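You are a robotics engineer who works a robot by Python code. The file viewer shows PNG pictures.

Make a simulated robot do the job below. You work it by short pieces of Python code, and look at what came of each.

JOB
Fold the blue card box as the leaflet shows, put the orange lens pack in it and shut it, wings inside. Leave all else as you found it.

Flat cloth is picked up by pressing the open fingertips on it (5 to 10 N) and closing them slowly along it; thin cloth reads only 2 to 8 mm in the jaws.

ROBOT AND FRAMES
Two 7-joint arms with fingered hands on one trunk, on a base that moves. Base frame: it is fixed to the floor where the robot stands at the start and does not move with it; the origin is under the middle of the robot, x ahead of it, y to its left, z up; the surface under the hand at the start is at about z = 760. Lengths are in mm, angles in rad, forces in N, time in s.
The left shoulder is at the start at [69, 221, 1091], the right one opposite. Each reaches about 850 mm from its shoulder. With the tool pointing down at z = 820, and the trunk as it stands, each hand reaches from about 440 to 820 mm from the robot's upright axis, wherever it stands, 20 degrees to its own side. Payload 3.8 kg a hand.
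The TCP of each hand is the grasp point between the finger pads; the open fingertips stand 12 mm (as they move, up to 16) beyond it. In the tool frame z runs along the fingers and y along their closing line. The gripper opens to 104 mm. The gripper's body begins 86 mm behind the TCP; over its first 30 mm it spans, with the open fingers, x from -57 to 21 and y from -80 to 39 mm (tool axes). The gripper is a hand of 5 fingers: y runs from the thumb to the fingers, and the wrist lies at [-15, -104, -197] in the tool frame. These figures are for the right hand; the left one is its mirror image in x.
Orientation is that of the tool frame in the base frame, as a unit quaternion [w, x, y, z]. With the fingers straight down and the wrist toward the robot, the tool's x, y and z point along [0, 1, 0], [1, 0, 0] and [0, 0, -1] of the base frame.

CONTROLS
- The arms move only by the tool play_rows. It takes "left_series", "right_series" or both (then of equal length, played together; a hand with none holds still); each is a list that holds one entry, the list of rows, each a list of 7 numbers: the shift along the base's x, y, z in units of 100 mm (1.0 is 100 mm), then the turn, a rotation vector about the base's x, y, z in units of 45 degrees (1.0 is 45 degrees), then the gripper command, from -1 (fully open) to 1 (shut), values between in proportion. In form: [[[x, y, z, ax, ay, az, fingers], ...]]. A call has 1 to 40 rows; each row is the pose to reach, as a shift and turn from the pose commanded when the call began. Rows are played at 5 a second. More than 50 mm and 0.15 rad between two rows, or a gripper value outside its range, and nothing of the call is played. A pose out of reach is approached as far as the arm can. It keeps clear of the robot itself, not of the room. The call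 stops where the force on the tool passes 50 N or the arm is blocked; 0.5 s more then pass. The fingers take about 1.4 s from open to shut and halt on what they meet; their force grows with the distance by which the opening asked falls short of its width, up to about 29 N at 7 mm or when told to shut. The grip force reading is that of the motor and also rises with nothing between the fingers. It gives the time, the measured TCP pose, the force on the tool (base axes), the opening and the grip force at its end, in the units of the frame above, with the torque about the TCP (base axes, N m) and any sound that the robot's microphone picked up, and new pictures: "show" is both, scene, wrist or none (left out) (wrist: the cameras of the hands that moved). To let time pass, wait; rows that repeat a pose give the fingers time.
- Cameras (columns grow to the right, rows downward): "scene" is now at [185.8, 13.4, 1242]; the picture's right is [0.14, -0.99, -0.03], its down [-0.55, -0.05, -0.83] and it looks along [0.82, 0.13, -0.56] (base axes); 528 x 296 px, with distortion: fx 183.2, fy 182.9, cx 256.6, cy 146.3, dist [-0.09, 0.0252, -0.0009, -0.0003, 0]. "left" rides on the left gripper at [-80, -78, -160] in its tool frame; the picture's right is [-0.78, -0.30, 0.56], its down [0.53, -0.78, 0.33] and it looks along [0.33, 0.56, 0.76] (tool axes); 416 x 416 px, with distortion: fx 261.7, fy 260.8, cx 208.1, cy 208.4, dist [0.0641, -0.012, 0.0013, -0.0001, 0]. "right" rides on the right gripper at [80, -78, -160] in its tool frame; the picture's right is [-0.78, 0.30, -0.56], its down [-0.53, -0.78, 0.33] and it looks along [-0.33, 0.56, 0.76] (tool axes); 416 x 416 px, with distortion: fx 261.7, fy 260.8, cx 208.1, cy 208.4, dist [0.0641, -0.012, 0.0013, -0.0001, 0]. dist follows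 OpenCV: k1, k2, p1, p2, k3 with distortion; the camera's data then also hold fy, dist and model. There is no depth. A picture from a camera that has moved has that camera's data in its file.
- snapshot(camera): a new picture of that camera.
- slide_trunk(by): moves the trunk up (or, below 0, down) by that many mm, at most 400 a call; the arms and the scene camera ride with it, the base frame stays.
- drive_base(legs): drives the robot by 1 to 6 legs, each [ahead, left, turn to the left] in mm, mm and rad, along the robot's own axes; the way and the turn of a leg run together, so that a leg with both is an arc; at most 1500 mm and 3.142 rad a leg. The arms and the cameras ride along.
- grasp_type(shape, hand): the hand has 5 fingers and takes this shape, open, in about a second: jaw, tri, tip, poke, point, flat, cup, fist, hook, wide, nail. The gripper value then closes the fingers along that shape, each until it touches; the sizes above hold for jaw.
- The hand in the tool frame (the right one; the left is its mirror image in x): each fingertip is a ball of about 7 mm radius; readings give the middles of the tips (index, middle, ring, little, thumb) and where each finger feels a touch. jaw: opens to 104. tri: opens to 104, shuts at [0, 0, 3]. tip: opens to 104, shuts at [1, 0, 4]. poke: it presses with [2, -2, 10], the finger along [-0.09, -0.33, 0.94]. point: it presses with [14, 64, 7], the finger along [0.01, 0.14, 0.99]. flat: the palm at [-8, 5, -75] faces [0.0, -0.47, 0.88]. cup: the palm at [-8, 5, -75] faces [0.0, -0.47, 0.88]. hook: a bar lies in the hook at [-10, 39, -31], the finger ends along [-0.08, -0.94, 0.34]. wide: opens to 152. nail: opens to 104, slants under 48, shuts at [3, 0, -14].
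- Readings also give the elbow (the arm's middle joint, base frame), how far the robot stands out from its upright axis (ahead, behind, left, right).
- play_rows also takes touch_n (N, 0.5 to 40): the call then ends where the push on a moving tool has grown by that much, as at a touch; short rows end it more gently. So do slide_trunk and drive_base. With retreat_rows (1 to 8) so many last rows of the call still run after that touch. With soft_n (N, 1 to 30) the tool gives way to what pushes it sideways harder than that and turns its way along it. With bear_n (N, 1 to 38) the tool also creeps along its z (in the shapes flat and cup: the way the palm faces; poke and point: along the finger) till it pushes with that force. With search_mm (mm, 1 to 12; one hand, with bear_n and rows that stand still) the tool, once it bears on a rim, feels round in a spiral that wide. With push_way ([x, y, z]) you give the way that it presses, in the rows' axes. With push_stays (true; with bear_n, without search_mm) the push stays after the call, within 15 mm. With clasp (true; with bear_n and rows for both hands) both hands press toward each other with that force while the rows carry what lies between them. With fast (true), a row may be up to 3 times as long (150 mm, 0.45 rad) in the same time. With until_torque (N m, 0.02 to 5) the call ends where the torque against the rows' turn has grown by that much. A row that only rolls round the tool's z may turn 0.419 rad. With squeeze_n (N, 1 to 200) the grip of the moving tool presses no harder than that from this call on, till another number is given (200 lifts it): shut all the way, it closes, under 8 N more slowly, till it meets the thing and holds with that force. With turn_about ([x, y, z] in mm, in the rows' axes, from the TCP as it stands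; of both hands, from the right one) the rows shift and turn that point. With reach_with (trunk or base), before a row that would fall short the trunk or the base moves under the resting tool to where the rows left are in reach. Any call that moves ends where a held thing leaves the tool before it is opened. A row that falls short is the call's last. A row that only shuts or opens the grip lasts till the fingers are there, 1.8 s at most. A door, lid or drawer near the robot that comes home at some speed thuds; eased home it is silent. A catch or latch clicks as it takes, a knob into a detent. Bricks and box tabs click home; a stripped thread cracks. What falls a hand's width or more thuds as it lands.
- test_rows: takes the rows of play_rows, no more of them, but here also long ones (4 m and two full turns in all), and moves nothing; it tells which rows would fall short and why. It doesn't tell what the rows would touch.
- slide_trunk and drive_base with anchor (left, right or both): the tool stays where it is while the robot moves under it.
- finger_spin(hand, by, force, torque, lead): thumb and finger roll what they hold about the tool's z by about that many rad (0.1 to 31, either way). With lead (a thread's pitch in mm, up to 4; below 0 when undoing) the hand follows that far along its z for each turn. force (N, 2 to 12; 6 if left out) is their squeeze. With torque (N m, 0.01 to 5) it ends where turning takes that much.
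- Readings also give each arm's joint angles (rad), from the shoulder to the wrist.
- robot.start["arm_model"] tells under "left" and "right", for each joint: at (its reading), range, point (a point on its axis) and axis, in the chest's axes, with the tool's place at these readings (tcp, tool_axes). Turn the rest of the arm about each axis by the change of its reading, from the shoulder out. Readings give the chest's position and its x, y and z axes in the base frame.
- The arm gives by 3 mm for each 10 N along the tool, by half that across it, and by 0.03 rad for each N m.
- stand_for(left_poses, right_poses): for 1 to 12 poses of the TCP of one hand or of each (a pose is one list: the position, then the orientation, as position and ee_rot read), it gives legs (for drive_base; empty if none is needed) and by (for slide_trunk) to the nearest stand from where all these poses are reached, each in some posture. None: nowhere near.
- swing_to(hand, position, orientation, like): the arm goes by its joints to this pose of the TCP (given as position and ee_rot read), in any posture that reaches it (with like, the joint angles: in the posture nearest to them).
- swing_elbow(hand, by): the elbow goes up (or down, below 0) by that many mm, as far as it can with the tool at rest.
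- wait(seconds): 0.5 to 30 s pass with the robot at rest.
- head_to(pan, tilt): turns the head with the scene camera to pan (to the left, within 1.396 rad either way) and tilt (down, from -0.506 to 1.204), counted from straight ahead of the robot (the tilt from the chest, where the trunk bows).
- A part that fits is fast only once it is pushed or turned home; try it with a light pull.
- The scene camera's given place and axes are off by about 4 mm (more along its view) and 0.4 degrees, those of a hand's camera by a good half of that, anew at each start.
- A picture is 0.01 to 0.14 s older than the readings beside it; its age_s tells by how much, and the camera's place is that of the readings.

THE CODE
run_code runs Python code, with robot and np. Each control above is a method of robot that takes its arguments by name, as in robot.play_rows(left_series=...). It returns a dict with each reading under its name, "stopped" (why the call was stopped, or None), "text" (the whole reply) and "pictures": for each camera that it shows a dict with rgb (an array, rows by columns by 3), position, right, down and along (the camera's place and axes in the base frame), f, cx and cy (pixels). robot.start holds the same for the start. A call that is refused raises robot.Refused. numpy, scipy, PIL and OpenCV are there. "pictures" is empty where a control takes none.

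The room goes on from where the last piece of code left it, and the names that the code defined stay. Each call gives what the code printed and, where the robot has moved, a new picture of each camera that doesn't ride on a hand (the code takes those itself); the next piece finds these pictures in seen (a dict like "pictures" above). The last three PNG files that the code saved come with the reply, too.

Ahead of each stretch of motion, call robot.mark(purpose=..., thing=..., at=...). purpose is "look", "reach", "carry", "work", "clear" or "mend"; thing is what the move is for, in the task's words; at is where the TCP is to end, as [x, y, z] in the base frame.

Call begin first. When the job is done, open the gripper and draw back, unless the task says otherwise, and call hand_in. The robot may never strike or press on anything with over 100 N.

Request:
begin()

```text
The code runs in /workdir/runs/start0.
time: 0.0
left_position: [441.1, 216.5, 939.2]
left_ee_rot: [0.0, 0.708, 0.707, -0.001]
left_force: [-0.9, 0.0, -0.1]
left_torque: [-0.04, -0.05, -0.01]
left_gripper_width: 103.9
left_grip_force: 0.0
left_shape: jaw
left_fingertips: [[-6.0, 57.5, 2.9], [11.1, 58.6, 4.2], [28.7, 60.3, -0.2], [43.1, 57.0, -19.1], [-0.6, -58.7, 2.0]]
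left_joint angles: [0.63, 0.621, -0.119, 2.435, 0.634, -2.002, 0.59]
left_elbow: [193.3, 387.7, 886.9]
right_position: [452.6, -205.7, 979.7]
right_ee_rot: [0.0, 0.707, 0.707, 0.0]
right_force: [-0.3, 0.7, -0.7]
right_torque: [0.02, -0.03, 0.03]
right_gripper_width: 103.7
right_grip_force: 0.1
right_shape: jaw
right_fingertips: [[5.6, 58.1, 2.4], [-10.7, 59.0, 4.9], [-27.5, 59.3, 0.1], [-43.0, 56.5, -18.4], [0.7, -58.8, 1.9]]
right_joint angles: [0.881, 0.74, -0.264, 2.363, 0.812, -2.007, 0.745]
right_elbow: [229.0, -412.9, 932.8]
trunk travel left (down, up): [-175.0, 281.0]
robot x, y, heading: [-0.9, 0.6, 0.003]
stands out: [529.0, 323.0, 463.0, 489.0]
chest position: [30.9, -0.2, 1099.9]
chest axes: [[0.9785, 0.0, -0.2061], [0.0, 1.0, 0.0], [0.2061, 0.0, 0.9785]]
head pan, tilt: [0.143, 0.384]
at 0 s; pictures: scene
```

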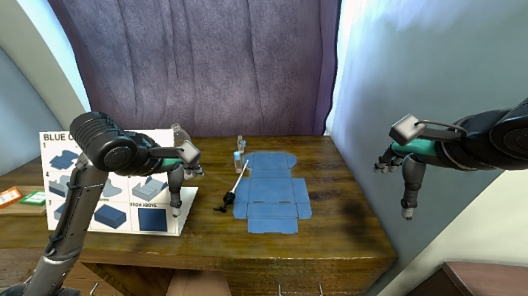

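```python
import numpy as np, cv2, os
from PIL import Image
print(robot.start.keys())
print(robot.start['arm_model'])
def save(p,name,scale=3,crop=None):
    im=p['rgb']
    if crop: im=im[crop[1]:crop[3],crop[0]:crop[2]]
    im=cv2.resize(im,None,fx=scale,fy=scale,interpolation=cv2.INTER_CUBIC)
    Image.fromarray(im).save(name)
s=robot.snapshot(camera='scene')
print(s.keys())
p=s['pictures']['scene']
print({k:v for k,v in p.items() if k!='rgb'})
save(p,'scene.png',3)
l=robot.snapshot(camera='left')['pictures']['left']; save(l,'l.png',2)
r=robot.snapshot(camera='right')['pictures']['right']; save(r,'r.png',2)
```

```text
dict_keys(['stopped', 'text', 'time', 'left_position', 'left_ee_rot', 'left_force', 'left_torque', 'left_gripper_width', 'left_grip_force', 'left_shape', 'left_fingertips', 'left_joint angles', 'left_elbow', 'right_position', 'right_ee_rot', 'right_force', 'right_torque', 'right_gripper_width', 'right_grip_force', 'right_shape', 'right_fingertips', 'right_joint angles', 'right_elbow', 'trunk travel left (down, up)', 'robot x, y, heading', 'stands out', 'chest position', 'chest axes', 'head pan, tilt', 'pictures', 'arm_model'])
{'left': {'at': [0.63059, 0.62186, -0.11921, 2.43543, 0.63338, -2.00102, 0.59044], 'range': [[-1.15192, 2.96706], [-0.40143, 2.56563], [-2.56563, 2.56563], [0.03491, 2.51327], [-2.86234, 2.86234], [-2.00713, 2.00713], [-3.00197, 3.00197]], 'point': [[39.7, 152.1, 0.2], [39.7, 221.1, 0.2], [81.7, 272.1, -57.3], [204.6, 388.4, -175.8], [251.9, 344.3, -88.0], [292.5, 231.4, 100.1], [333.9, 231.4, 63.9]], 'axis': [[0.0, -1.0, 0.0], [0.8075, 0.0, 0.5899], [-0.4794, -0.5826, 0.6563], [0.2452, -0.807, -0.5373], [-0.182, 0.506, -0.8431], [-0.3659, -0.8307, -0.4196], [-0.7536, 0.0, 0.6573]], 'slides': [False, False, False, False, False, False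, False], 'tcp': [435.3, 216.4, -71.4], 'tool_axes': [[0.0, 1.0, 0.0001], [0.9785, 0.0, 0.2062], [0.2062, 0.0001, -0.9785]]}, 'right': {'at': [0.88174, 0.7395, -0.26407, 2.3637, 0.81175, -2.00661, 0.74613], 'range': [[-1.15192, 2.96706], [-0.40143, 2.56563], [-2.56563, 2.56563], [0.03491, 2.51327], [-2.86234, 2.86234], [-2.00713, 2.00713], [-3.00197, 3.00197]], 'point': [[39.7, -152.1, 0.2], [39.7, -221.1, 0.2], [89.7, -280.1, -40.9], [228.4, -412.2, -118.2], [268.6, -357.5, -32.8], [295.3, -220.3, 140.9], [336.7, -220.3, 104.8]], 'axis': [[0.0, -1.0, 0.0], [-0.6356, 0.0, -0.772], [0.5704, -0.6739, -0.4696], [-0.3363, -0.7132, 0.615], [0.1196, 0.6154, 0.7791], [0.4462, -0.7343, 0.5115], [0.7535, -0.0001, -0.6574]], 'slides': [False, False, False, False, False, False, False], 'tcp': [438.1, -205.3, -30.5], 'tool_axes': [[0.0, 1.0, -0.0001], [0.9785, 0.0, 0.2062], [0.2062, -0.0001, -0.9785]]}}
dict_keys(['stopped', 'text', 'taken', 'pictures'])
{'position': array([ 185.8,   13.4, 1242. ]), 'right': array([ 0.1391, -0.9898, -0.0293]), 'down': array([-0.5543, -0.0533, -0.8306]), 'along': array([ 0.8206,  0.1318, -0.5561]), 'f': 183.2, 'cx': 256.6, 'cy': 146.3, 'fy': 182.9, 'dist': array([-0.09  ,  0.0252, -0.0009, -0.0003,  0.    ]), 'model': 'radial', 'age_s': 0.051}
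at 0 s; pictures: scene.png, l.png, r.png
```

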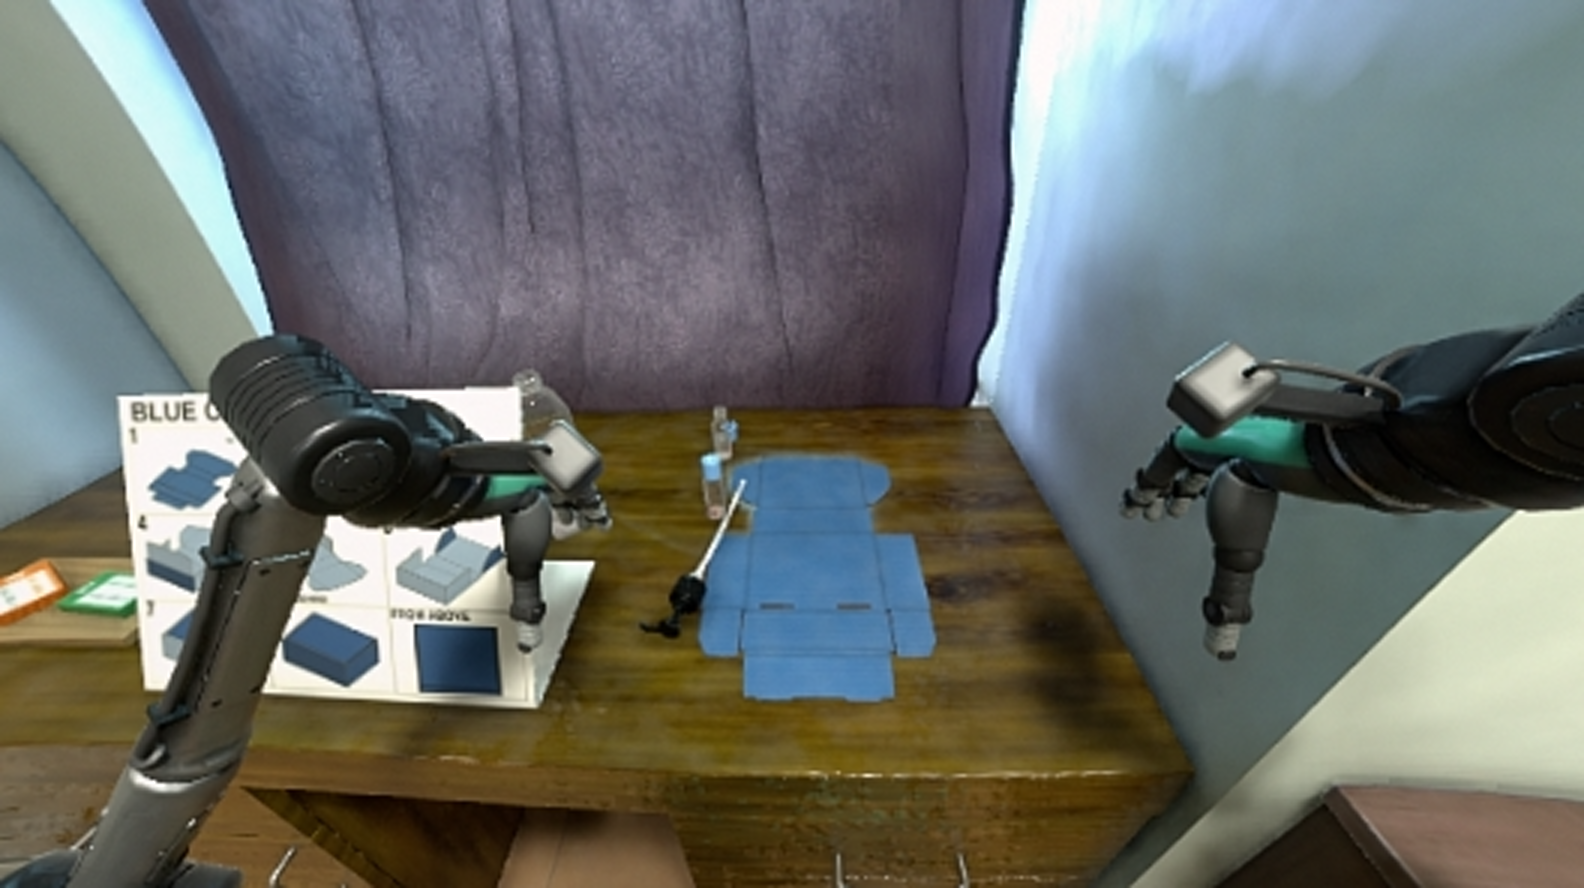

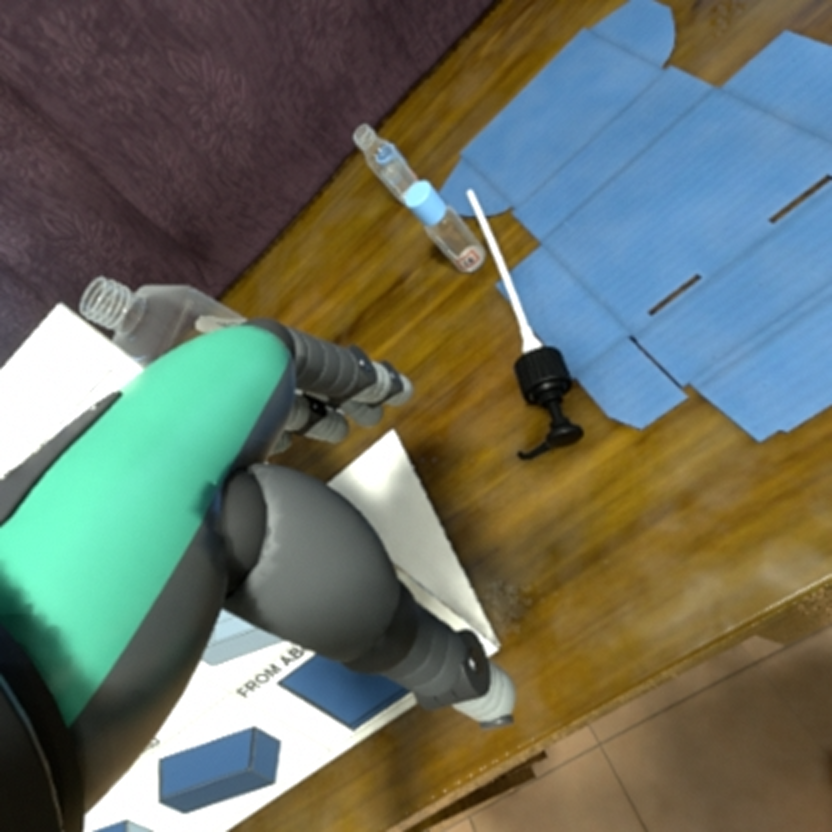

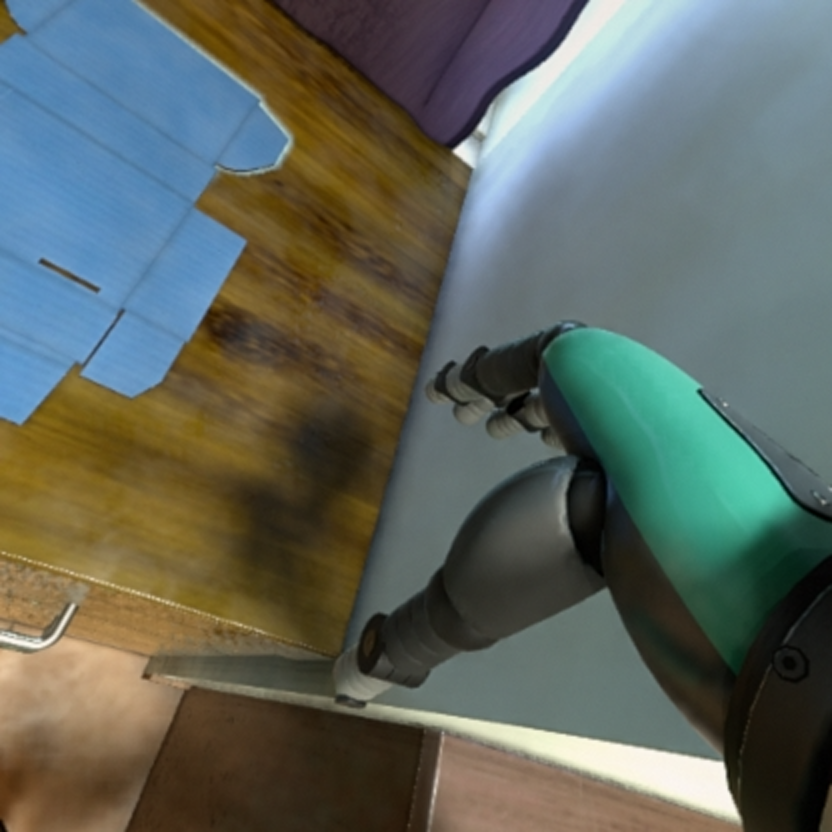

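```python
def K(p): return np.array([[p['f'],0,p['cx']],[0,p.get('fy',p['f']),p['cy']],[0,0,1.]])
def Rc(p): return np.array([p['right'],p['down'],p['along']])
def ray(p,uv):
    u=cv2.undistortPointsIter(np.array([[uv]],float),K(p),np.array(p['dist'],float),None,None,(3,100,1e-9))[0,0]
    d=Rc(p).T@np.array([u[0],u[1],1.]); return d/np.linalg.norm(d)
def hit(p,uv,z=760):
    d=ray(p,uv); o=np.array(p['position'],float); return o+d*(z-o[2])/d[2]
def proj(p,X):
    X=np.atleast_2d(np.array(X,float)); Y=(X-np.array(p['position']))@Rc(p).T
    return cv2.projectPoints(Y,np.zeros(3),np.zeros(3),K(p),np.array(p['dist'],float))[0][:,0]
def tri(obs):
    A=np.zeros((3,3));b=np.zeros(3)
    for p,uv in obs:
        d=ray(p,uv);M=np.eye(3)-np.outer(d,d);A+=M;b+=M@np.array(p['position'])
    X=np.linalg.solve(A,b)
    return X,[np.round(proj(p,X)[0]-uv,1) for p,uv in obs]
def ortho(p,x0,x1,y0,y1,z=760,s=2):
    # top view: up = +x, left = +y
    xs=np.arange(x1,x0,-1/s); ys=np.arange(y1,y0,-1/s)
    X,Y=np.meshgrid(xs,ys,indexing='ij')
    P=np.stack([X.ravel(),Y.ravel(),np.full(X.size,z)],1)
    Yc=(P-np.array(p['position']))@Rc(p).T
    xn=Yc[:,0]/Yc[:,2]; yn=Yc[:,1]/Yc[:,2]
    k1,k2,p1,p2,k3=p['dist']; r2=xn*xn+yn*yn; f=1+k1*r2+k2*r2*r2+k3*r2**3
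    xd=xn*f+2*p1*xn*yn+p2*(r2+2*xn*xn); yd=yn*f+p1*(r2+2*yn*yn)+2*p2*xn*yn
    u=(xd*p['f']+p['cx']).reshape(X.shape).astype(np.float32); v=(yd*p.get('fy',p['f'])+p['cy']).reshape(X.shape).astype(np.float32)
    bad=((Yc[:,2]<=0)|(r2>4)).reshape(X.shape); u[bad]=-10
    im=cv2.remap(p['rgb'],u,v,cv2.INTER_CUBIC).copy()
    return im
def grid(im,x0,x1,y0,y1,s=2,step=50):
    im=im.copy()
    for x in range(int(np.ceil(x0/step))*step,int(x1),step):
        r=int((x1-x)*s); cv2.line(im,(0,r),(12,r),(255,255,0),1); cv2.putText(im,str(x),(14,r+4),0,0.4,(255,255,0),1)
        for y in range(int(np.ceil(y0/step))*step,int(y1),step):
            c=int((y1-y)*s); cv2.drawMarker(im,(c,r),(255,255,0),0,7,1)
    for y in range(int(np.ceil(y0/step))*step,int(y1),step):
        c=int((y1-y)*s); cv2.putText(im,str(y),(c-10,12),0,0.4,(255,255,0),1)
    return im
def orth(p,name,x0=400,x1=920,y0=-200,y1=260,z=760,s=2,step=50):
    im=grid(ortho(p,x0,x1,y0,y1,z,s),x0,x1,y0,y1,s,step); Image.fromarray(im).save(name); return im
p0,l0,r0=p,l,r
orth(p,'o1.png');orth(l,'o2.png');orth(r,'o3.png')
# slots triangulation
print(tri([(l,(770/2,221/2)),(r,(40/2,261/2)),(p,(838/3,606/3))]))
print(tri([(l,(650/2,313/2)),(p,(760/3,606/3))]))
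```

```text
(array([585.89795589,   8.56038468, 751.98594267]), [array([ 0.3, -0.4]), array([ 0.3, -0.3]), array([-0.1,  0.2])])
(array([577.67343516,  94.39988986, 750.50414473]), [array([-0. , -0.5]), array([-0.1,  0.2])])
at 0 s; pictures: o1.png, o2.png, o3.png
```

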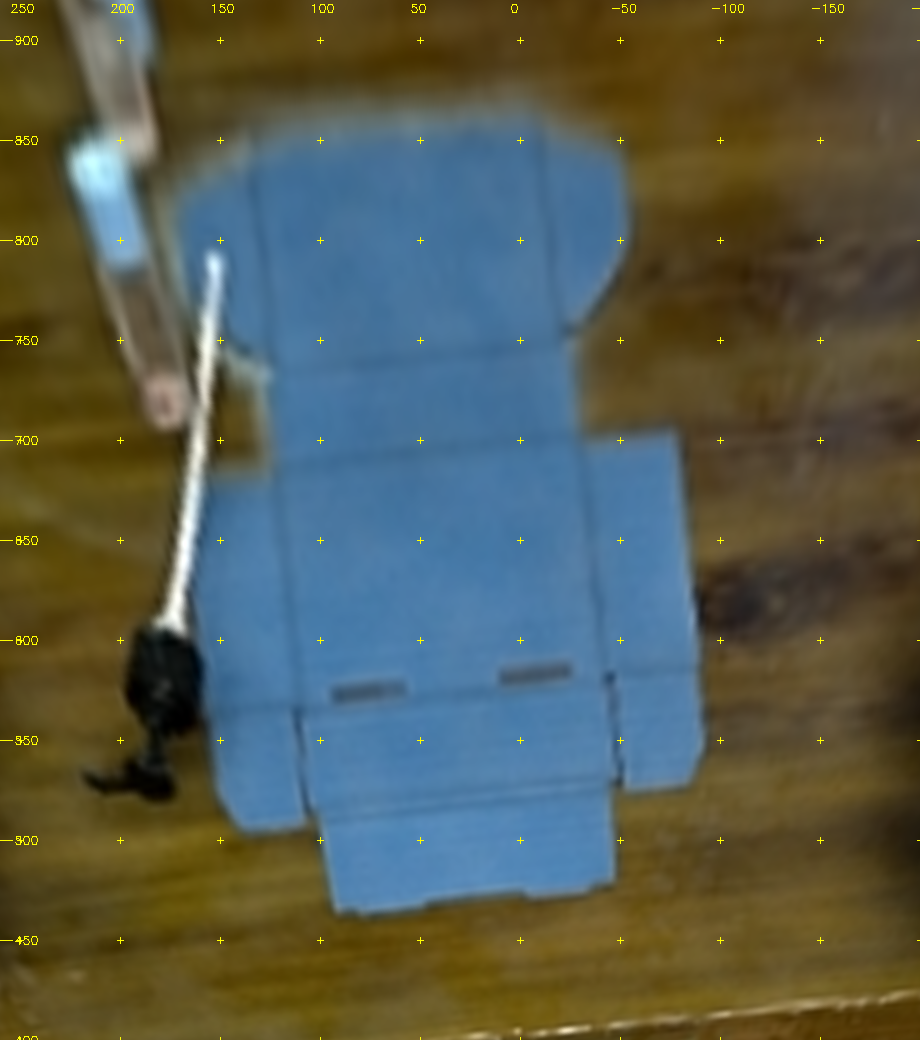

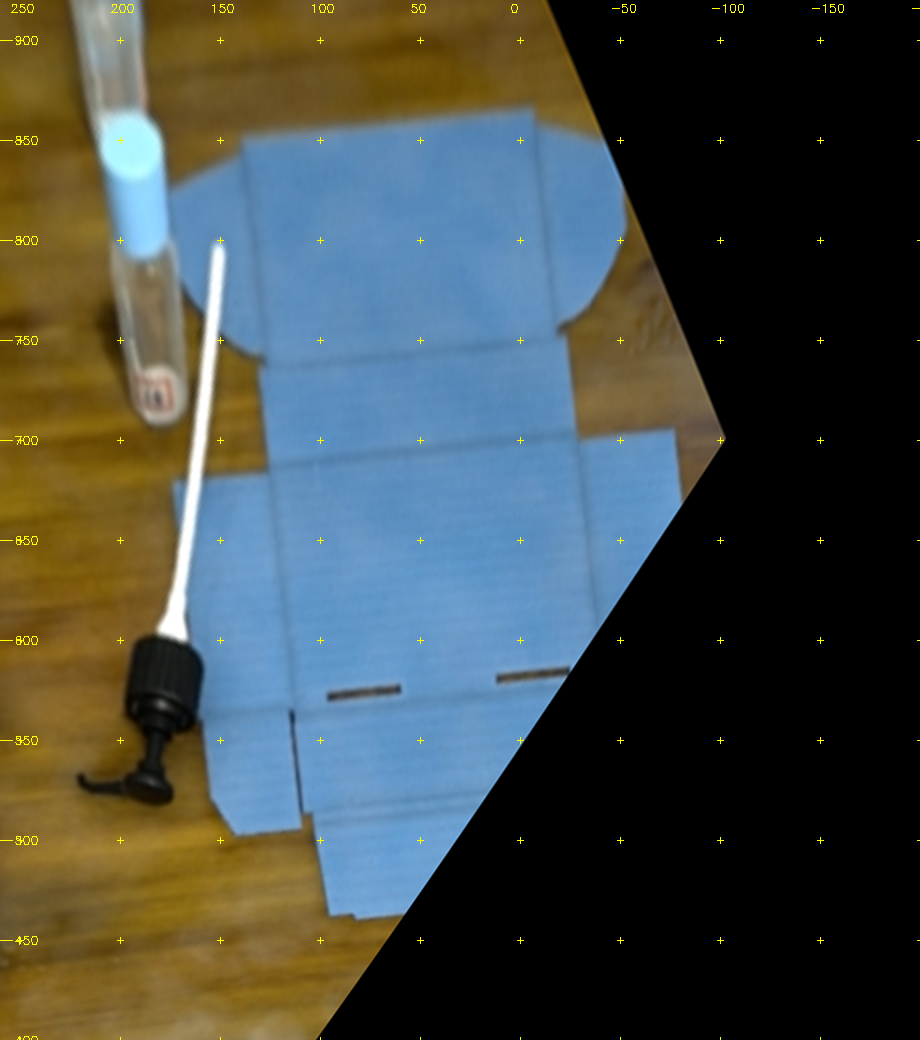

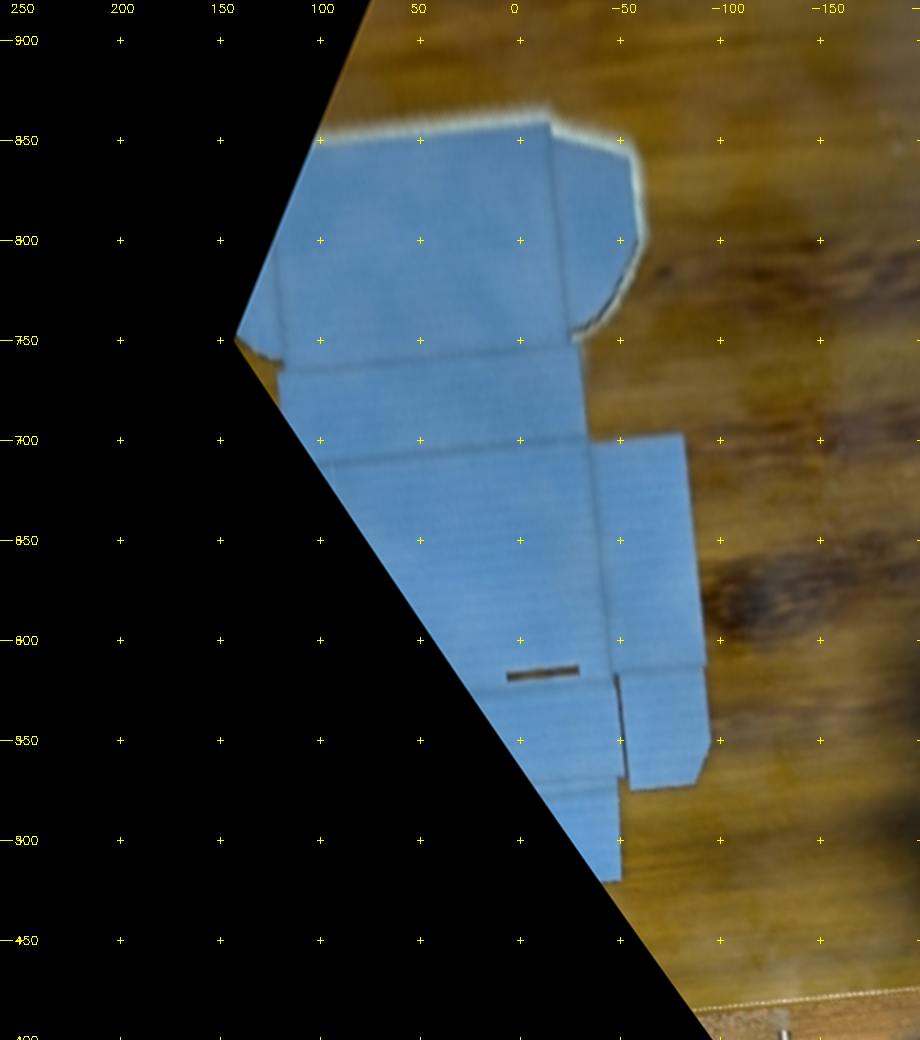

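```python
robot.mark(purpose='look',thing='leaflet',at=[441,216,939])
o=robot.head_to(pan=0.75,tilt=0.5)
p1=o['pictures']['scene']; save(p1,'scene.png',3)
print(o['text'])
for uv in [(145/3,688/3),(535/3,707/3),(592/3,563/3)]: print(hit(p0,uv,752))
```

```text
time: 1.4
left_position: [441.1, 216.5, 939.2]
left_ee_rot: [0.0, 0.708, 0.707, -0.001]
left_force: [1.0, 0.1, 0.1]
left_torque: [-0.01, -0.01, 0.0]
left_gripper_width: 103.9
left_grip_force: 0.0
left_shape: jaw
left_fingertips: [[-6.0, 57.5, 2.9], [11.1, 58.6, 4.2], [28.7, 60.3, -0.2], [43.1, 57.0, -19.1], [-0.6, -58.7, 2.0]]
left_joint angles: [0.63, 0.621, -0.119, 2.435, 0.634, -2.0, 0.59]
left_elbow: [193.3, 387.7, 886.9]
right_position: [452.6, -205.7, 979.7]
right_ee_rot: [0.0, 0.707, 0.707, 0.0]
right_force: [-0.7, -0.6, 1.3]
right_torque: [-0.04, -0.01, -0.03]
right_gripper_width: 103.7
right_grip_force: 0.0
right_shape: jaw
right_fingertips: [[5.6, 58.1, 2.4], [-10.7, 59.0, 4.9], [-27.5, 59.3, 0.1], [-43.0, 56.5, -18.4], [0.7, -58.8, 1.9]]
right_joint angles: [0.881, 0.74, -0.264, 2.363, 0.812, -2.007, 0.745]
right_elbow: [229.0, -412.9, 932.8]
trunk travel left (down, up): [-175.0, 281.0]
robot x, y, heading: [-0.9, 0.6, 0.003]
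stands out: [529.0, 323.0, 463.0, 489.0]
chest position: [30.9, -0.2, 1099.9]
chest axes: [[0.9785, 0.0, -0.2061], [0.0, 1.0, 0.0], [0.2061, 0.0, 0.9785]]
head pan, tilt: [0.75, 0.499]
[382.58798059 712.3269353  752.        ]
[428.45402355 289.44235935 752.        ]
[616.3772626  308.72353048 752.        ]
at 1 s; pictures: scene, scene.png
```

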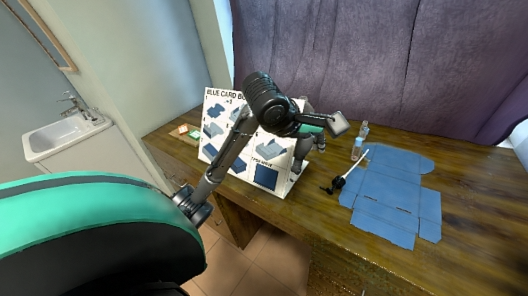

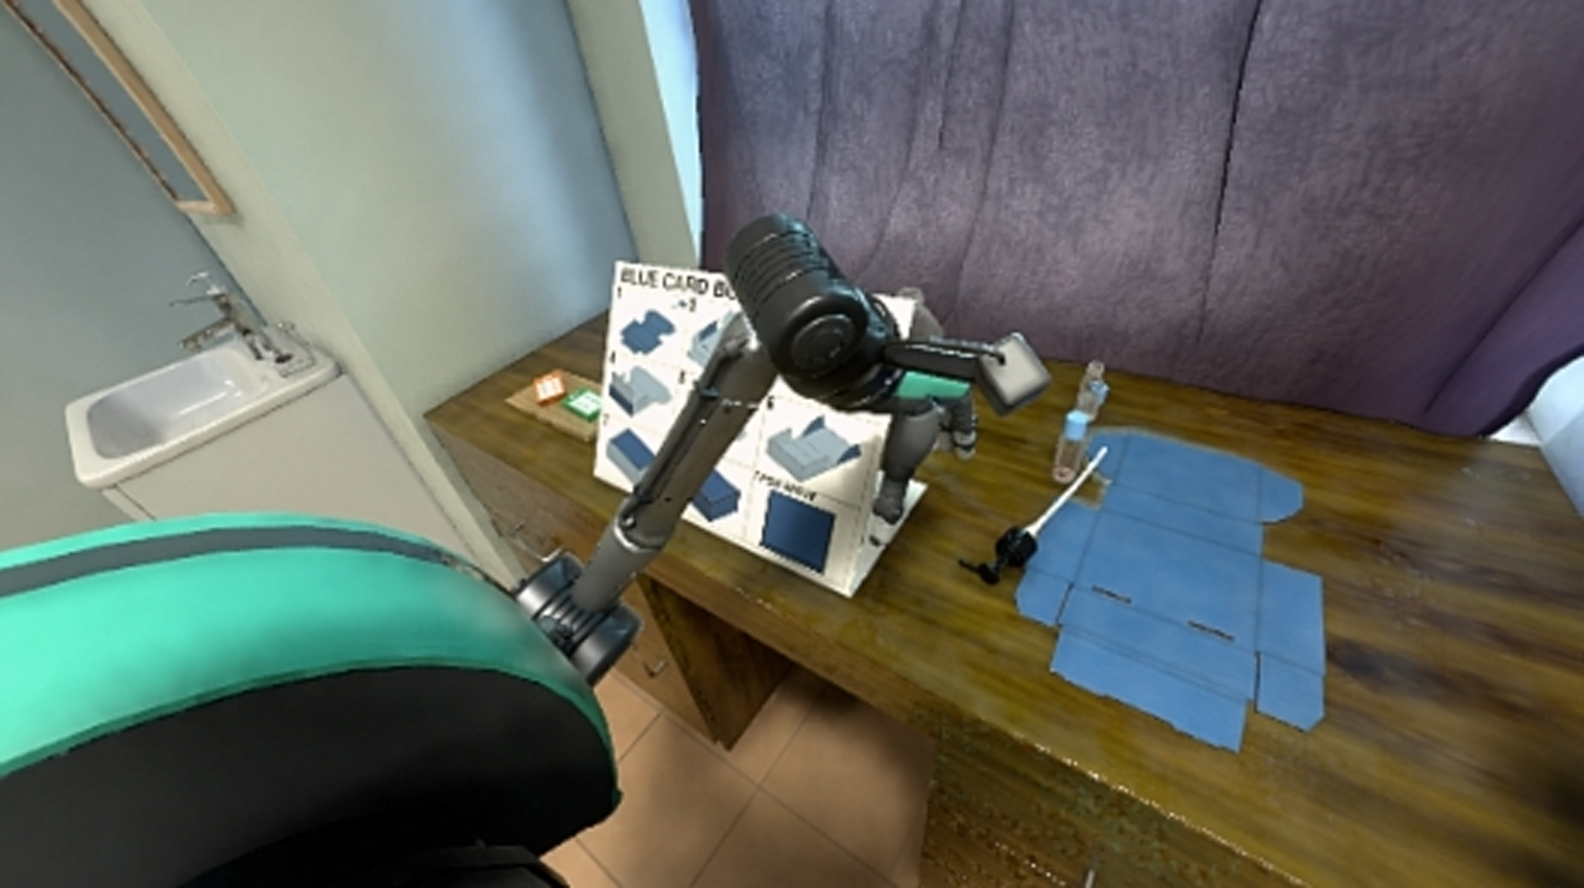

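```python
from scipy.spatial.transform import Rotation as Rot
BL=hit(p1,(593/3,472/3),752); BR=hit(p1,(850/3,597/3),752); print(BL,BR)
e=(BR-BL)/np.linalg.norm(BR-BL); n=np.cross([0,0,1],e); print(e,n)
# top-left corner lies in vertical plane through BL with normal e
def hitplane(p,uv,P,nn):
    d=ray(p,uv);o=np.array(p['position']);return o+d*((P-o)@nn)/(d@nn)
TL=hitplane(p1,(617/3,262/3),BL,e); print(TL, hitplane(p0,(118/3,397/3),BL,e), hitplane(p0,(520/3,388/3),BR,e))
print('pack',hit(p1,(548/3,385/3),775),hit(p1,(583/3,402/3),775))
print('table edge',hit(p1,(425/3,415/3),752),hit(p1,(1000/3,725/3),752),hit(p0,(1192/3,772/3),752),hit(p0,(990/3,407/3),752),hit(p0,(600/3,407/3),752))
def q2R(q): return Rot.from_quat([q[1],q[2],q[3],q[0]])
def R2q(R):
    q=R.as_quat(); return [float(q[3]),float(q[0]),float(q[1]),float(q[2])]
R0=Rot.from_matrix(np.array([[0,1,0],[1,0,0],[0,0,-1]]).T)
def campose(hand,P,R):
    sg=-1 if hand=='left' else 1
    M=R.as_matrix()
    c={'position':np.array(P)+M@np.array([80*sg,-78,-160.])}
    if hand=='left':
        c['right']=M@np.array([-0.78,-0.30,0.56]);c['down']=M@np.array([0.53,-0.78,0.33]);c['along']=M@np.array([0.33,0.56,0.76])
    else:
        c['right']=M@np.array([-0.78,0.30,-0.56]);c['down']=M@np.array([-0.53,-0.78,0.33]);c['along']=M@np.array([-0.33,0.56,0.76])
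    c.update(f=261.7,fy=260.8,cx=208.1,cy=208.4,dist=np.array([0.0641,-0.012,0.0013,-0.0001,0]))
    return c
```

```text
[384.53540258 718.55145128 752.        ] [429.59572068 288.12716049 752.        ]
[ 0.10411914 -0.99456483  0.        ] [ 0.99456483  0.10411914 -0.        ]
[ 536.4244931   734.45243754 1012.97954713] [ 536.8870679   734.50086364 1011.45750685] [ 580.52053661  303.92719864 1015.35770608]
pack [465.11426865 986.79131329 775.        ] [469.55471591 869.07479779 775.        ]
table edge [ 281.59272018 1173.63874414  752.        ] [397.134575   108.16694347 752.        ] [ 435.63714609 -301.21726601  752.        ] [1044.51923383 -239.14656654  752.        ] [981.95458387 449.2895436  752.        ]
at 1 s; pictures: none, as the robot has not moved
```

```python
mask=np.zeros((416,416),np.uint8)
poly=np.array([(0,470),(140,360),(230,315),(290,325),(415,380),(410,420),(330,470),(400,560),(520,690),(510,730),(440,715),(240,620),(150,760),(90,832),(0,832)])/2
cv2.fillPoly(mask,[poly.astype(np.int32)],1)
TR=TL+(BR-BL)
LP=np.array([BL+(BR-BL)*a+(TL-BL)*b for a in np.linspace(0.03,0.97,7) for b in np.linspace(0.33,0.95,5)])
ln=np.cross(BR-BL,TL-BL); ln/=np.linalg.norm(ln); print(ln)
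AM=robot.start['arm_model']
def chest(o): 
    A=np.array(o['chest axes']).T; return np.array(o['chest position']),A
def fk(hand,q,ch):
    m=AM[hand]; R=np.eye(3); t=np.zeros(3); pts=[];axs=[]
    for i in range(7):
        pt=np.array(m['point'][i]); ax=np.array(m['axis'][i]); ax=ax/np.linalg.norm(ax)
        pts.append(R@pt+t); axs.append(R@ax)
        Ri=Rot.from_rotvec(ax*(q[i]-m['at'][i])).as_matrix()
        t=t+R@(pt-Ri@pt); R=R@Ri
    P=R@np.array(m['tcp'])+t; T=R@np.array(m['tool_axes']).T
    c,A=ch
    return A@P+c, A@T, np.array(pts)@A.T+c, np.array(axs)@A.T
st=robot.start
for h in ['left','right']:
    P,T,pts,_=fk(h,st[h+'_joint angles'],chest(st)); print(P,T.round(3),pts.round(0))
```

```text
[-0.85839463 -0.08986374  0.50505759]
[441.88485613 216.10287379 939.94873261] [[ 0.     1.    -0.002]
 [ 1.    -0.    -0.   ]
 [-0.    -0.002 -1.   ]] [[  70.  152. 1092.]
 [  70.  221. 1092.]
 [  99.  272. 1027.]
 [ 195.  388.  886.]
 [ 259.  344.  962.]
 [ 338.  231. 1137.]
 [ 371.  231. 1093.]]
[ 453.240025   -205.85161918  979.35166367] [[-0.     1.    -0.002]
 [ 1.     0.    -0.001]
 [-0.001 -0.002 -1.   ]] [[  70. -152. 1092.]
 [  70. -221. 1092.]
 [ 110. -280. 1041.]
 [ 230. -413.  937.]
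 [ 287. -358. 1012.]
 [ 349. -221. 1177.]
 [ 382. -221. 1133.]]
at 1 s; pictures: none, as the robot has not moved
```

```python
from scipy.optimize import least_squares
def ik(hand,P,R,q0,ch,w=0.02):
    rg=np.array(AM[hand]['range']); q0=np.clip(np.array(q0,float),rg[:,0]+1e-3,rg[:,1]-1e-3)
    Rm=R.as_matrix()
    def f(q):
        p,T,_,_=fk(hand,q,ch)
        return np.r_[(p-P)/100,Rot.from_matrix(T@Rm.T).as_rotvec()*2,w*(q-q0)]
    s=least_squares(f,q0,bounds=(rg[:,0],rg[:,1]),max_nfev=60)
    r=f(s.x); return s.x,np.linalg.norm(r[:3])*100,np.linalg.norm(r[3:6])/2
def dist_leaf(X):
    X=np.atleast_2d(X); u=(BR-BL); v=TL-BL
    a=np.clip((X-BL)@u/(u@u),0,1); b=np.clip((X-BL)@v/(v@v),0,1)
    return np.linalg.norm(X-(BL+a[:,None]*u+b[:,None]*v),axis=1)
handpts=np.array([[0,65,5],[0,-65,5],[50,60,-15],[50,0,-90],[-20,40,-90],[15,-104,-197]])
Ps=np.array(st['left_position']); res=[]
rng=np.random.default_rng(0)
for i in range(6000):
    P=np.array([rng.uniform(250,470),rng.uniform(200,620),rng.uniform(900,1150)])
    rv=np.array([rng.uniform(-.4,.4),rng.uniform(-1.0,0.1),rng.uniform(0,1.2)])
    R=Rot.from_rotvec(rv)*R0
    c=campose('left',P,R); Y=(LP-c['position'])@Rc(c).T
    if Y[:,2].min()<50: continue
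    uv=Y[:,:2]/Y[:,2:]*262+208
    ok=(uv>3).all(1)&(uv<412).all(1)
    ii=np.clip(uv.astype(int),0,415); ok&=mask[ii[:,1],ii[:,0]]==0
    if ok.mean()<0.9: continue
    hp=P+R.apply(handpts)
    if dist_leaf(hp).min()<60: continue
    d=LP-c['position']; dd=np.linalg.norm(d,axis=1); qual=np.mean(-(d@ln)/dd**3)*1e5
    res.append((qual,ok.mean(),P,rv))
res.sort(key=lambda t:-t[0]); print(len(res))
for qual,okm,P,rv in res[:25]:
    q,e1,e2=ik('left',P,Rot.from_rotvec(rv)*R0,st['left_joint angles'],chest(st))
    print(round(qual,2),round(okm,2),P.round(),rv.round(2),round(e1,1),round(e2,2),q.round(2))
```

```text
364
0.66 0.91 [376. 342. 919.] [-0.05 -0.13  1.01] 16.3 0.09 [ 0.4   1.35 -0.07  2.51  0.85 -2.01  1.77]
0.65 0.91 [327. 408. 961.] [-0.37 -0.15  0.96] 18.3 0.1 [-0.06  0.71  1.01  2.51  0.96 -2.01  1.06]
0.63 0.91 [343. 370. 958.] [-0.08 -0.02  0.88] 15.8 0.09 [-0.15  1.2   0.79  2.51  1.06 -2.01  1.38]
0.58 0.91 [393. 315. 951.] [-0.37 -0.14  0.91] 18.5 0.1 [ 0.28  0.94  0.34  2.51  0.83 -2.01  1.49]
0.57 0.94 [332. 362. 968.] [-0.2  -0.19  1.04] 33.8 0.19 [-0.24  1.26  0.91  2.51  1.13 -2.01  1.62]
0.55 0.91 [453. 370. 991.] [ 0.25 -0.86  1.2 ] 0.0 0.0 [ 0.44  0.63 -0.35  2.42 -0.89 -2.01  1.17]
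0.54 0.94 [359. 329. 967.] [-0.06  0.03  0.94] 7.0 0.04 [ 0.41  1.46  0.16  2.51  1.22 -2.01  1.72]
0.53 0.91 [374. 336. 959.] [-0.11 -0.36  1.06] 33.1 0.18 [ 1.9   1.45 -1.49  2.51  0.97 -2.01  2.06]
0.53 0.97 [377. 330. 979.] [-0.01  0.04  1.06] 0.1 0.0 [ 0.11  1.8   0.4   2.46  1.39 -1.82  1.93]
0.53 0.94 [333. 318. 920.] [-0.3  -0.26  0.86] 57.6 0.31 [ 0.1   0.89  0.5   2.51  0.86 -2.01  1.31]
0.52 0.97 [338. 329. 909.] [-0.39 -0.58  1.09] 78.3 0.38 [ 2.32  0.97 -2.43  2.51  0.84 -2.01  3.  ]
0.52 0.94 [297. 360. 914.] [-0.29 -0.46  0.95] 76.3 0.41 [ 0.23  0.12  1.09  2.51  0.7  -1.99  0.4 ]
0.52 0.91 [356. 349. 975.] [ 0.2  -0.23  0.97] 22.0 0.12 [-0.13  1.92  0.55  2.51  1.21 -1.95  1.97]
0.51 0.94 [335. 321. 958.] [-0.18 -0.16  1.03] 37.0 0.21 [ 0.46  1.48  0.1   2.51  1.24 -2.01  1.89]
0.5 0.94 [ 340.  391. 1032.] [-0.12  0.06  0.86] 0.1 0.0 [-0.46  1.31  1.34  2.43  1.35 -2.01  1.34]
0.5 0.91 [418. 302. 945.] [-0.04 -0.04  1.06] 0.2 0.0 [ 1.64  1.32 -1.25  2.42  1.06 -2.01  2.  ]
0.5 0.91 [390. 302. 908.] [-0.16 -0.51  1.1 ] 33.1 0.16 [ 0.25  0.25 -0.3   2.51 -0.83 -2.01  1.11]
0.5 0.91 [294. 368. 998.] [-0.19  0.09  0.7 ] 12.2 0.07 [-0.37  1.09  1.31  2.51  1.45 -2.01  1.14]
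0.49 0.97 [ 441.  359. 1008.] [ 0.32 -0.74  1.12] 0.0 0.0 [ 0.49  0.51 -0.31  2.47 -0.92 -2.01  0.86]
0.49 0.91 [290. 347. 925.] [-0.27 -0.47  1.09] 84.2 0.46 [-0.24  1.28  0.74  2.51  1.02 -2.01  1.81]
0.48 0.91 [270. 367. 967.] [-0.33 -0.27  1.06] 59.4 0.33 [-0.35  0.89  1.31  2.51  1.31 -2.01  1.3 ]
0.48 0.91 [ 385.  340. 1009.] [-0.17 -0.18  1.04] 7.4 0.04 [ 0.46  1.45  0.22  2.51  1.13 -2.01  1.81]
0.48 0.97 [ 376.  355. 1033.] [-0.19  0.06  1.19] 0.1 0.0 [ 0.56  1.62  0.19  2.35  1.46 -1.99  1.88]
0.47 1.0 [360. 301. 949.] [-0.35 -0.5   1.18] 51.9 0.28 [ 2.41  1.15 -2.09  2.51  1.13 -2.01  2.68]
0.46 0.91 [388. 284. 937.] [0.05 0.06 1.05] 0.1 0.0 [ 2.08  1.25 -1.71  2.43  1.26 -2.01  2.08]
at 1 s; pictures: none, as the robot has not moved
```

```python
from scipy.spatial.transform import Slerp
S={'last':st}
CMD={h:[np.array(st[h+'_position']),q2R(st[h+'_ee_rot']),-1.0] for h in ['left','right']}
def meas(h,o=None):
    o=o or S['last']; return np.array(o[h+'_position']),q2R(o[h+'_ee_rot'])
def brief(o,hands=('left','right')):
    print('t',o['time'],'stopped',o['stopped'],{k:o[k] for k in o if 'sound' in k or 'heard' in k})
    for h in hands:
        print(' ',h,o[h+'_position'],o[h+'_ee_rot'],'F',o[h+'_force'],'T',o[h+'_torque'],'w',o[h+'_gripper_width'],'g',o[h+'_grip_force'],'elb',o[h+'_elbow'])
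    known=('time','left_','right_','trunk','robot x','stands out','chest','head pan')
    for ln_ in o['text'].split('\n'):
        if not ln_.startswith(known) or 'touch' in ln_ or 'mean' in ln_: print('   >',ln_)
def dense(way,n=None,vmax=40,wmax=0.13,ease=True,gmax=0.35):
    """way: list of (P,R,g), first is the start. Returns poses spaced along it."""
    L=[0]
    for a,b in zip(way[:-1],way[1:]):
        L.append(L[-1]+max(np.linalg.norm(b[0]-a[0])/vmax,(b[1]*a[1].inv()).magnitude()/wmax,abs(b[2]-a[2])/gmax,1e-3))
    L=np.array(L)
    if n is None: n=int(np.ceil(L[-1]+(1.5 if ease else 0)))
    n=max(n,1)
    w=np.ones(n)
    if ease and n>=4: w[0]=w[-1]=0.4; w[1]=w[-2]=0.85
    s=np.cumsum(w)/w.sum()*L[-1]; s=np.clip(s,0,L[-1])
    sl=Slerp(L,Rot.concatenate([x[1] for x in way]))
    Ps=np.array([x[0] for x in way]); gs=np.array([x[2] for x in way])
    return [(np.array([np.interp(t,L,Ps[:,k]) for k in range(3)]),sl(t),float(np.interp(t,L,gs))) for t in s]
def rows_of(h,poses):
    P0,Ra,_=CMD[h]
    return [[*map(float,(P-P0)/100),*map(float,(R*Ra.inv()).as_rotvec()/(np.pi/4)),float(np.clip(g,-1,1))] for P,R,g in poses]
def path(h,way,**k): return dense([tuple(CMD[h])]+[(np.array(w[0],float),w[1],w[2]) for w in way],**k)
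def series(left=None,right=None):
    a={}
    n=max(len(left or []),len(right or []))
    for h,ps in (('left',left),('right',right)):
        if ps: a[h+'_series']=[rows_of(h,list(ps)+[ps[-1]]*(n-len(ps)))]
    return a
def test(left=None,right=None):
    o=robot.test_rows(**series(left,right)); print(o['text']); return o
LOG=[]
def play(left=None,right=None,quiet=False,**k):
    o=robot.play_rows(**series(left,right),**k); S['last']=o; LOG.append(o)
    for h,ps in (('left',left),('right',right)):
        if ps:
            if o['stopped'] is None and 'bear_n' not in k and 'soft_n' not in k and np.linalg.norm(meas(h)[0]-ps[-1][0])<8: CMD[h]=[np.array(ps[-1][0]),ps[-1][1],ps[-1][2]]
            else: CMD[h]=[*meas(h),ps[-1][2]]; print('(cmd reset to measured)',h)
    if not quiet: brief(o,[h for h,ps in (('left',left),('right',right)) if ps])
    return o
def snap(c): return robot.snapshot(camera=c)['pictures'][c]
def Rz(a): return Rot.from_rotvec([0,0,a])
pl=path('left',[([385,335,1000],Rz(0.95)*R0,-1)])
print(len(pl)); test(left=pl)
q,e1,e2=ik('left',pl[-1][0],pl[-1][1],st['left_joint angles'],chest(st)); print(q,e1,e2,fk('left',q,chest(st))[2].round())
```

```text
9
every row is in reach
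left fingertips at the last pose, as now bent (base frame): [[424.0, 379.0, 998.0], [410.0, 389.0, 997.0], [397.0, 400.0, 1001.0], [383.0, 406.0, 1020.0], [351.0, 287.0, 998.0]]
[ 0.21098296  1.76308438  0.37394397  2.45402647  1.35245545 -1.82481756
  1.77672645] 0.10064459663501447 0.0005210824863438099 [[  70.  152. 1092.]
 [  70.  221. 1092.]
 [  70.  307. 1109.]
 [  97.  505. 1158.]
 [ 180.  438. 1179.]
 [ 312.  259. 1197.]
 [ 331.  286. 1153.]]
at 1 s; pictures: scene
```

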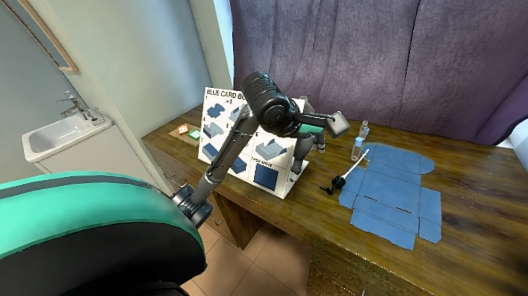

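```python
robot.mark(purpose='look',thing='leaflet',at=[385,335,1000])
o=play(left=pl,show='both')
l1=o['pictures']['left']; p2=o['pictures']['scene']
def rect(p,O,U,V,W,H,s=3):
    a,b=np.meshgrid(np.arange(0,W,1/s),np.arange(H,0,-1/s))
    P=O+a.reshape(-1,1)*U+b.reshape(-1,1)*V
    uv=projfast(p,P)
    return cv2.remap(p['rgb'],uv[:,0].reshape(a.shape).astype(np.float32),uv[:,1].reshape(a.shape).astype(np.float32),cv2.INTER_LANCZOS4)
def projfast(p,P):
    Yc=(P-np.array(p['position']))@Rc(p).T
    xn=Yc[:,0]/Yc[:,2]; yn=Yc[:,1]/Yc[:,2]
    k1,k2,p1_,p2_,k3=p['dist']; r2=xn*xn+yn*yn; f=1+k1*r2+k2*r2*r2+k3*r2**3
    xd=xn*f+2*p1_*xn*yn+p2_*(r2+2*xn*xn); yd=yn*f+p1_*(r2+2*yn*yn)+2*p2_*xn*yn
    uv=np.stack([xd*p['f']+p['cx'],yd*p.get('fy',p['f'])+p['cy']],1); uv[(Yc[:,2]<=0)|(r2>4)]=-10
    return uv
U=(BR-BL)/np.linalg.norm(BR-BL); V=(TL-BL)/np.linalg.norm(TL-BL)
save(l1,'l.png',2)
Image.fromarray(rect(l1,BL-10*U-10*V,U,V,455,325)).save('leaf.png')
Image.fromarray(rect(p2,BL-10*U-10*V,U,V,455,325,2)).save('leaf2.png')
```

```text
t 3.8 stopped None {}
  left [385.7, 335.2, 1001.2] [0.001, 0.304, 0.953, 0.003] F [-0.5, 0.8, -0.2] T [-0.03, 0.02, 0.02] w 103.9 g 0.0 elb [120.0, 510.4, 1103.4]
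   > left joints allow a turn about the tool's z of: [3.316, 0.0]
at 4 s; pictures: scene, l.png, leaf.png, leaf2.png
```

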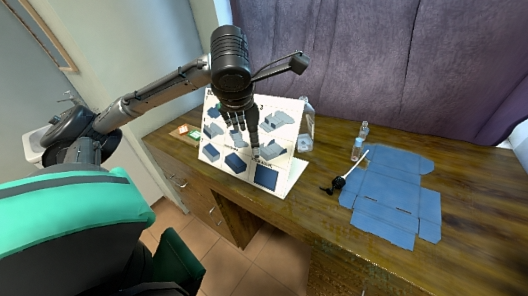

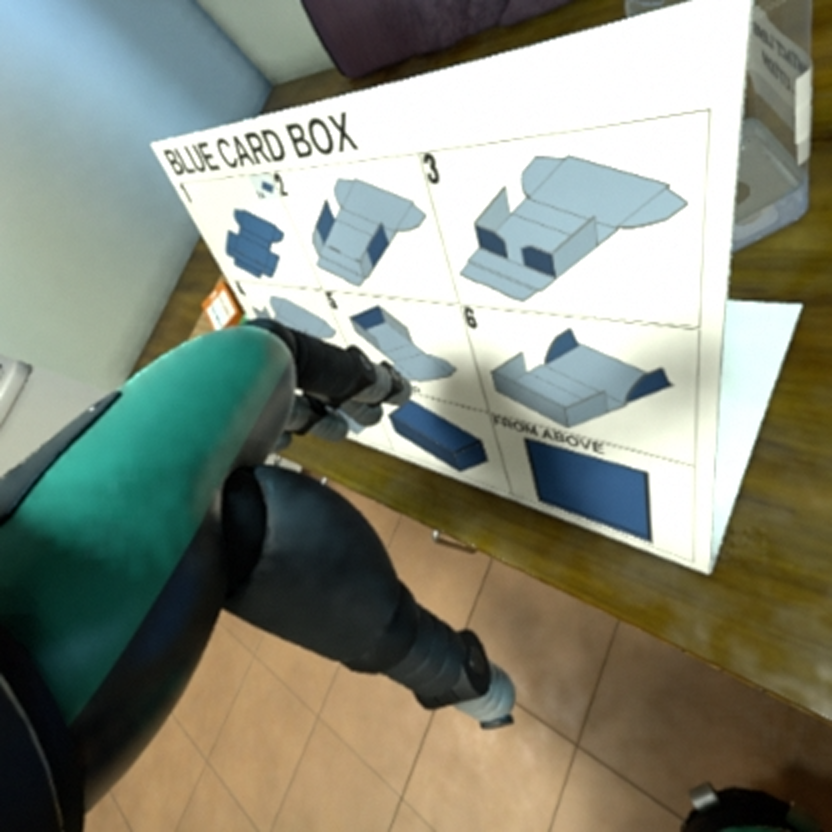

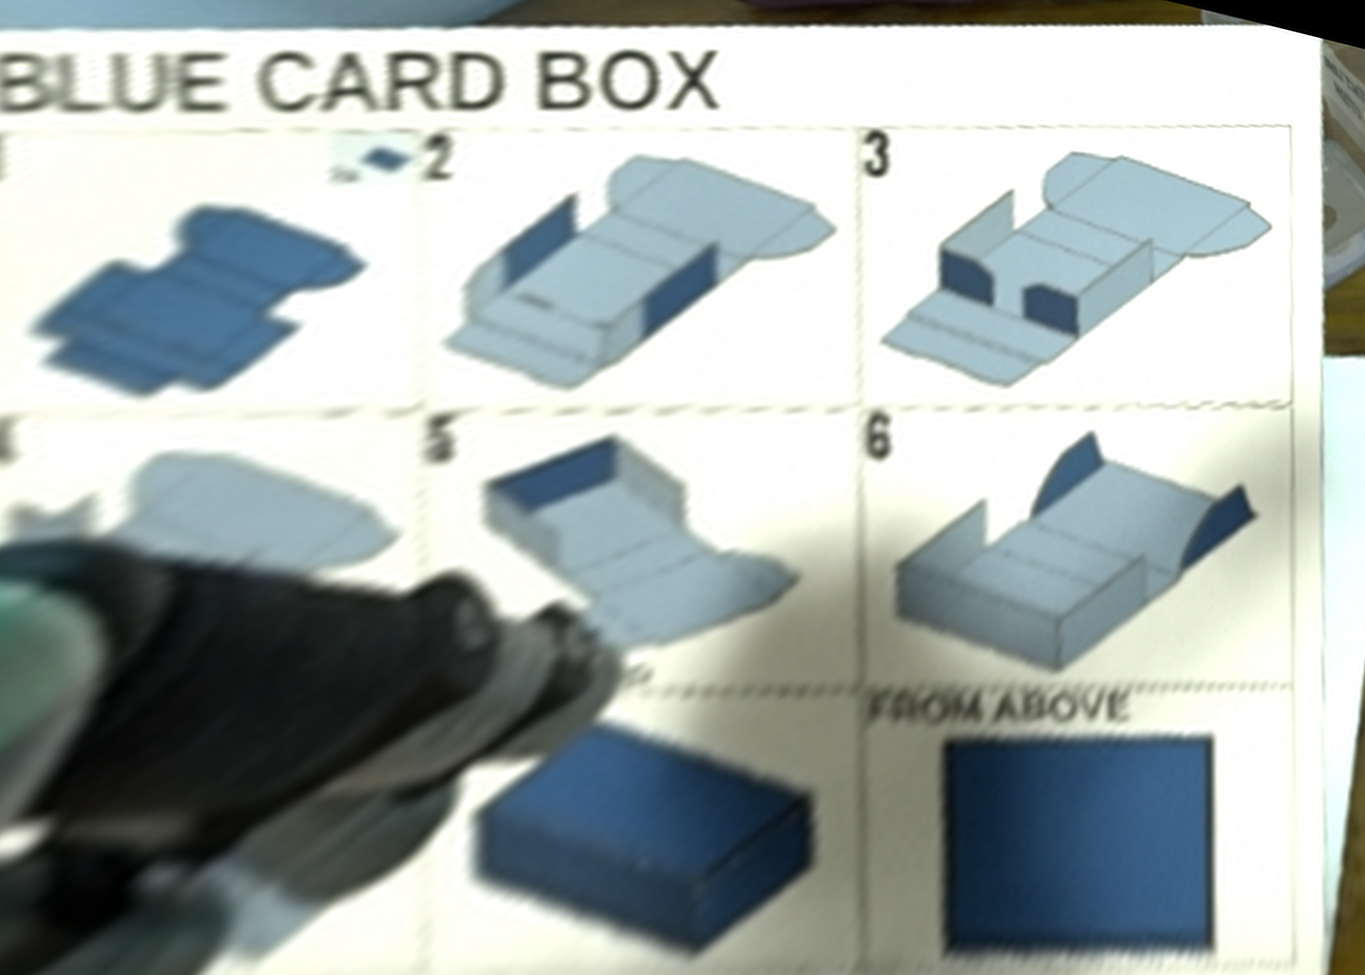

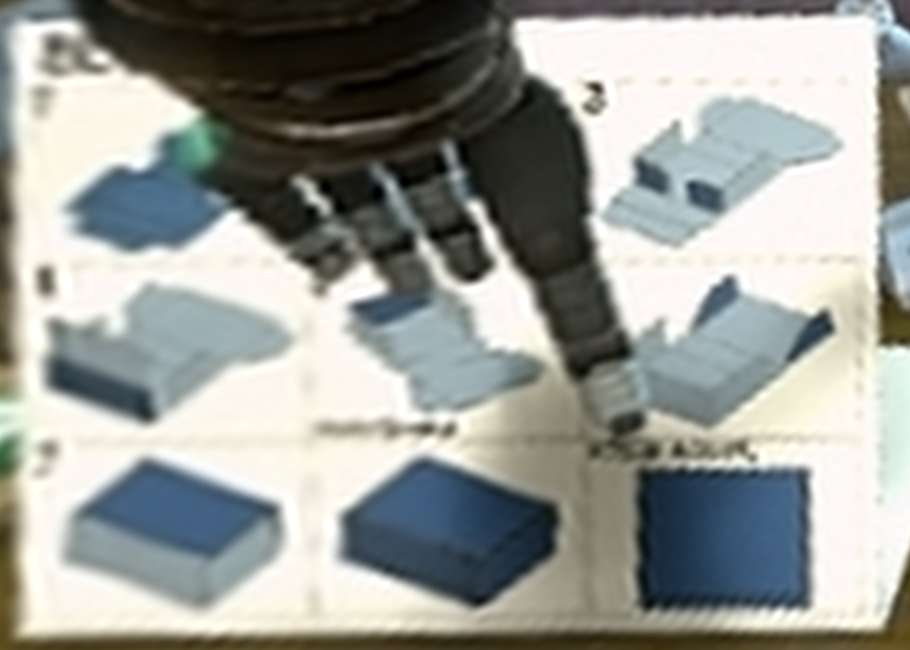

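```python
def avg(c,n=8):
    ps=[snap(c) for _ in range(n)]; q=dict(ps[0]); q['rgb']=np.mean([x['rgb'] for x in ps],0).round().astype(np.uint8); return q
def crop(p,box,s,name=None,step=20):
    x0,y0,x1,y1=box
    im=cv2.resize(p['rgb'][y0:y1,x0:x1],None,fx=s,fy=s,interpolation=cv2.INTER_CUBIC).copy()
    for x in range(int(np.ceil(x0/step))*step,x1,step):
        c=int((x-x0+.5)*s); cv2.line(im,(c,0),(c,8),(255,255,0),1); cv2.putText(im,str(x),(c-12,20),0,0.4,(255,255,0),1)
    for y in range(int(np.ceil(y0/step))*step,y1,step):
        r=int((y-y0+.5)*s); cv2.line(im,(0,r),(8,r),(255,255,0),1); cv2.putText(im,str(y),(10,r+4),0,0.4,(255,255,0),1)
    if name: Image.fromarray(im).save(name)
    return im
r1=avg('right'); p2=avg('scene')
crop(r1,(0,0,170,230),6,'a.png'); crop(l0,(200,0,416,240),6,'b.png'); crop(p2,(310,110,460,260),8,'c.png')
```

```text
at 4 s; pictures: a.png, b.png, c.png
```

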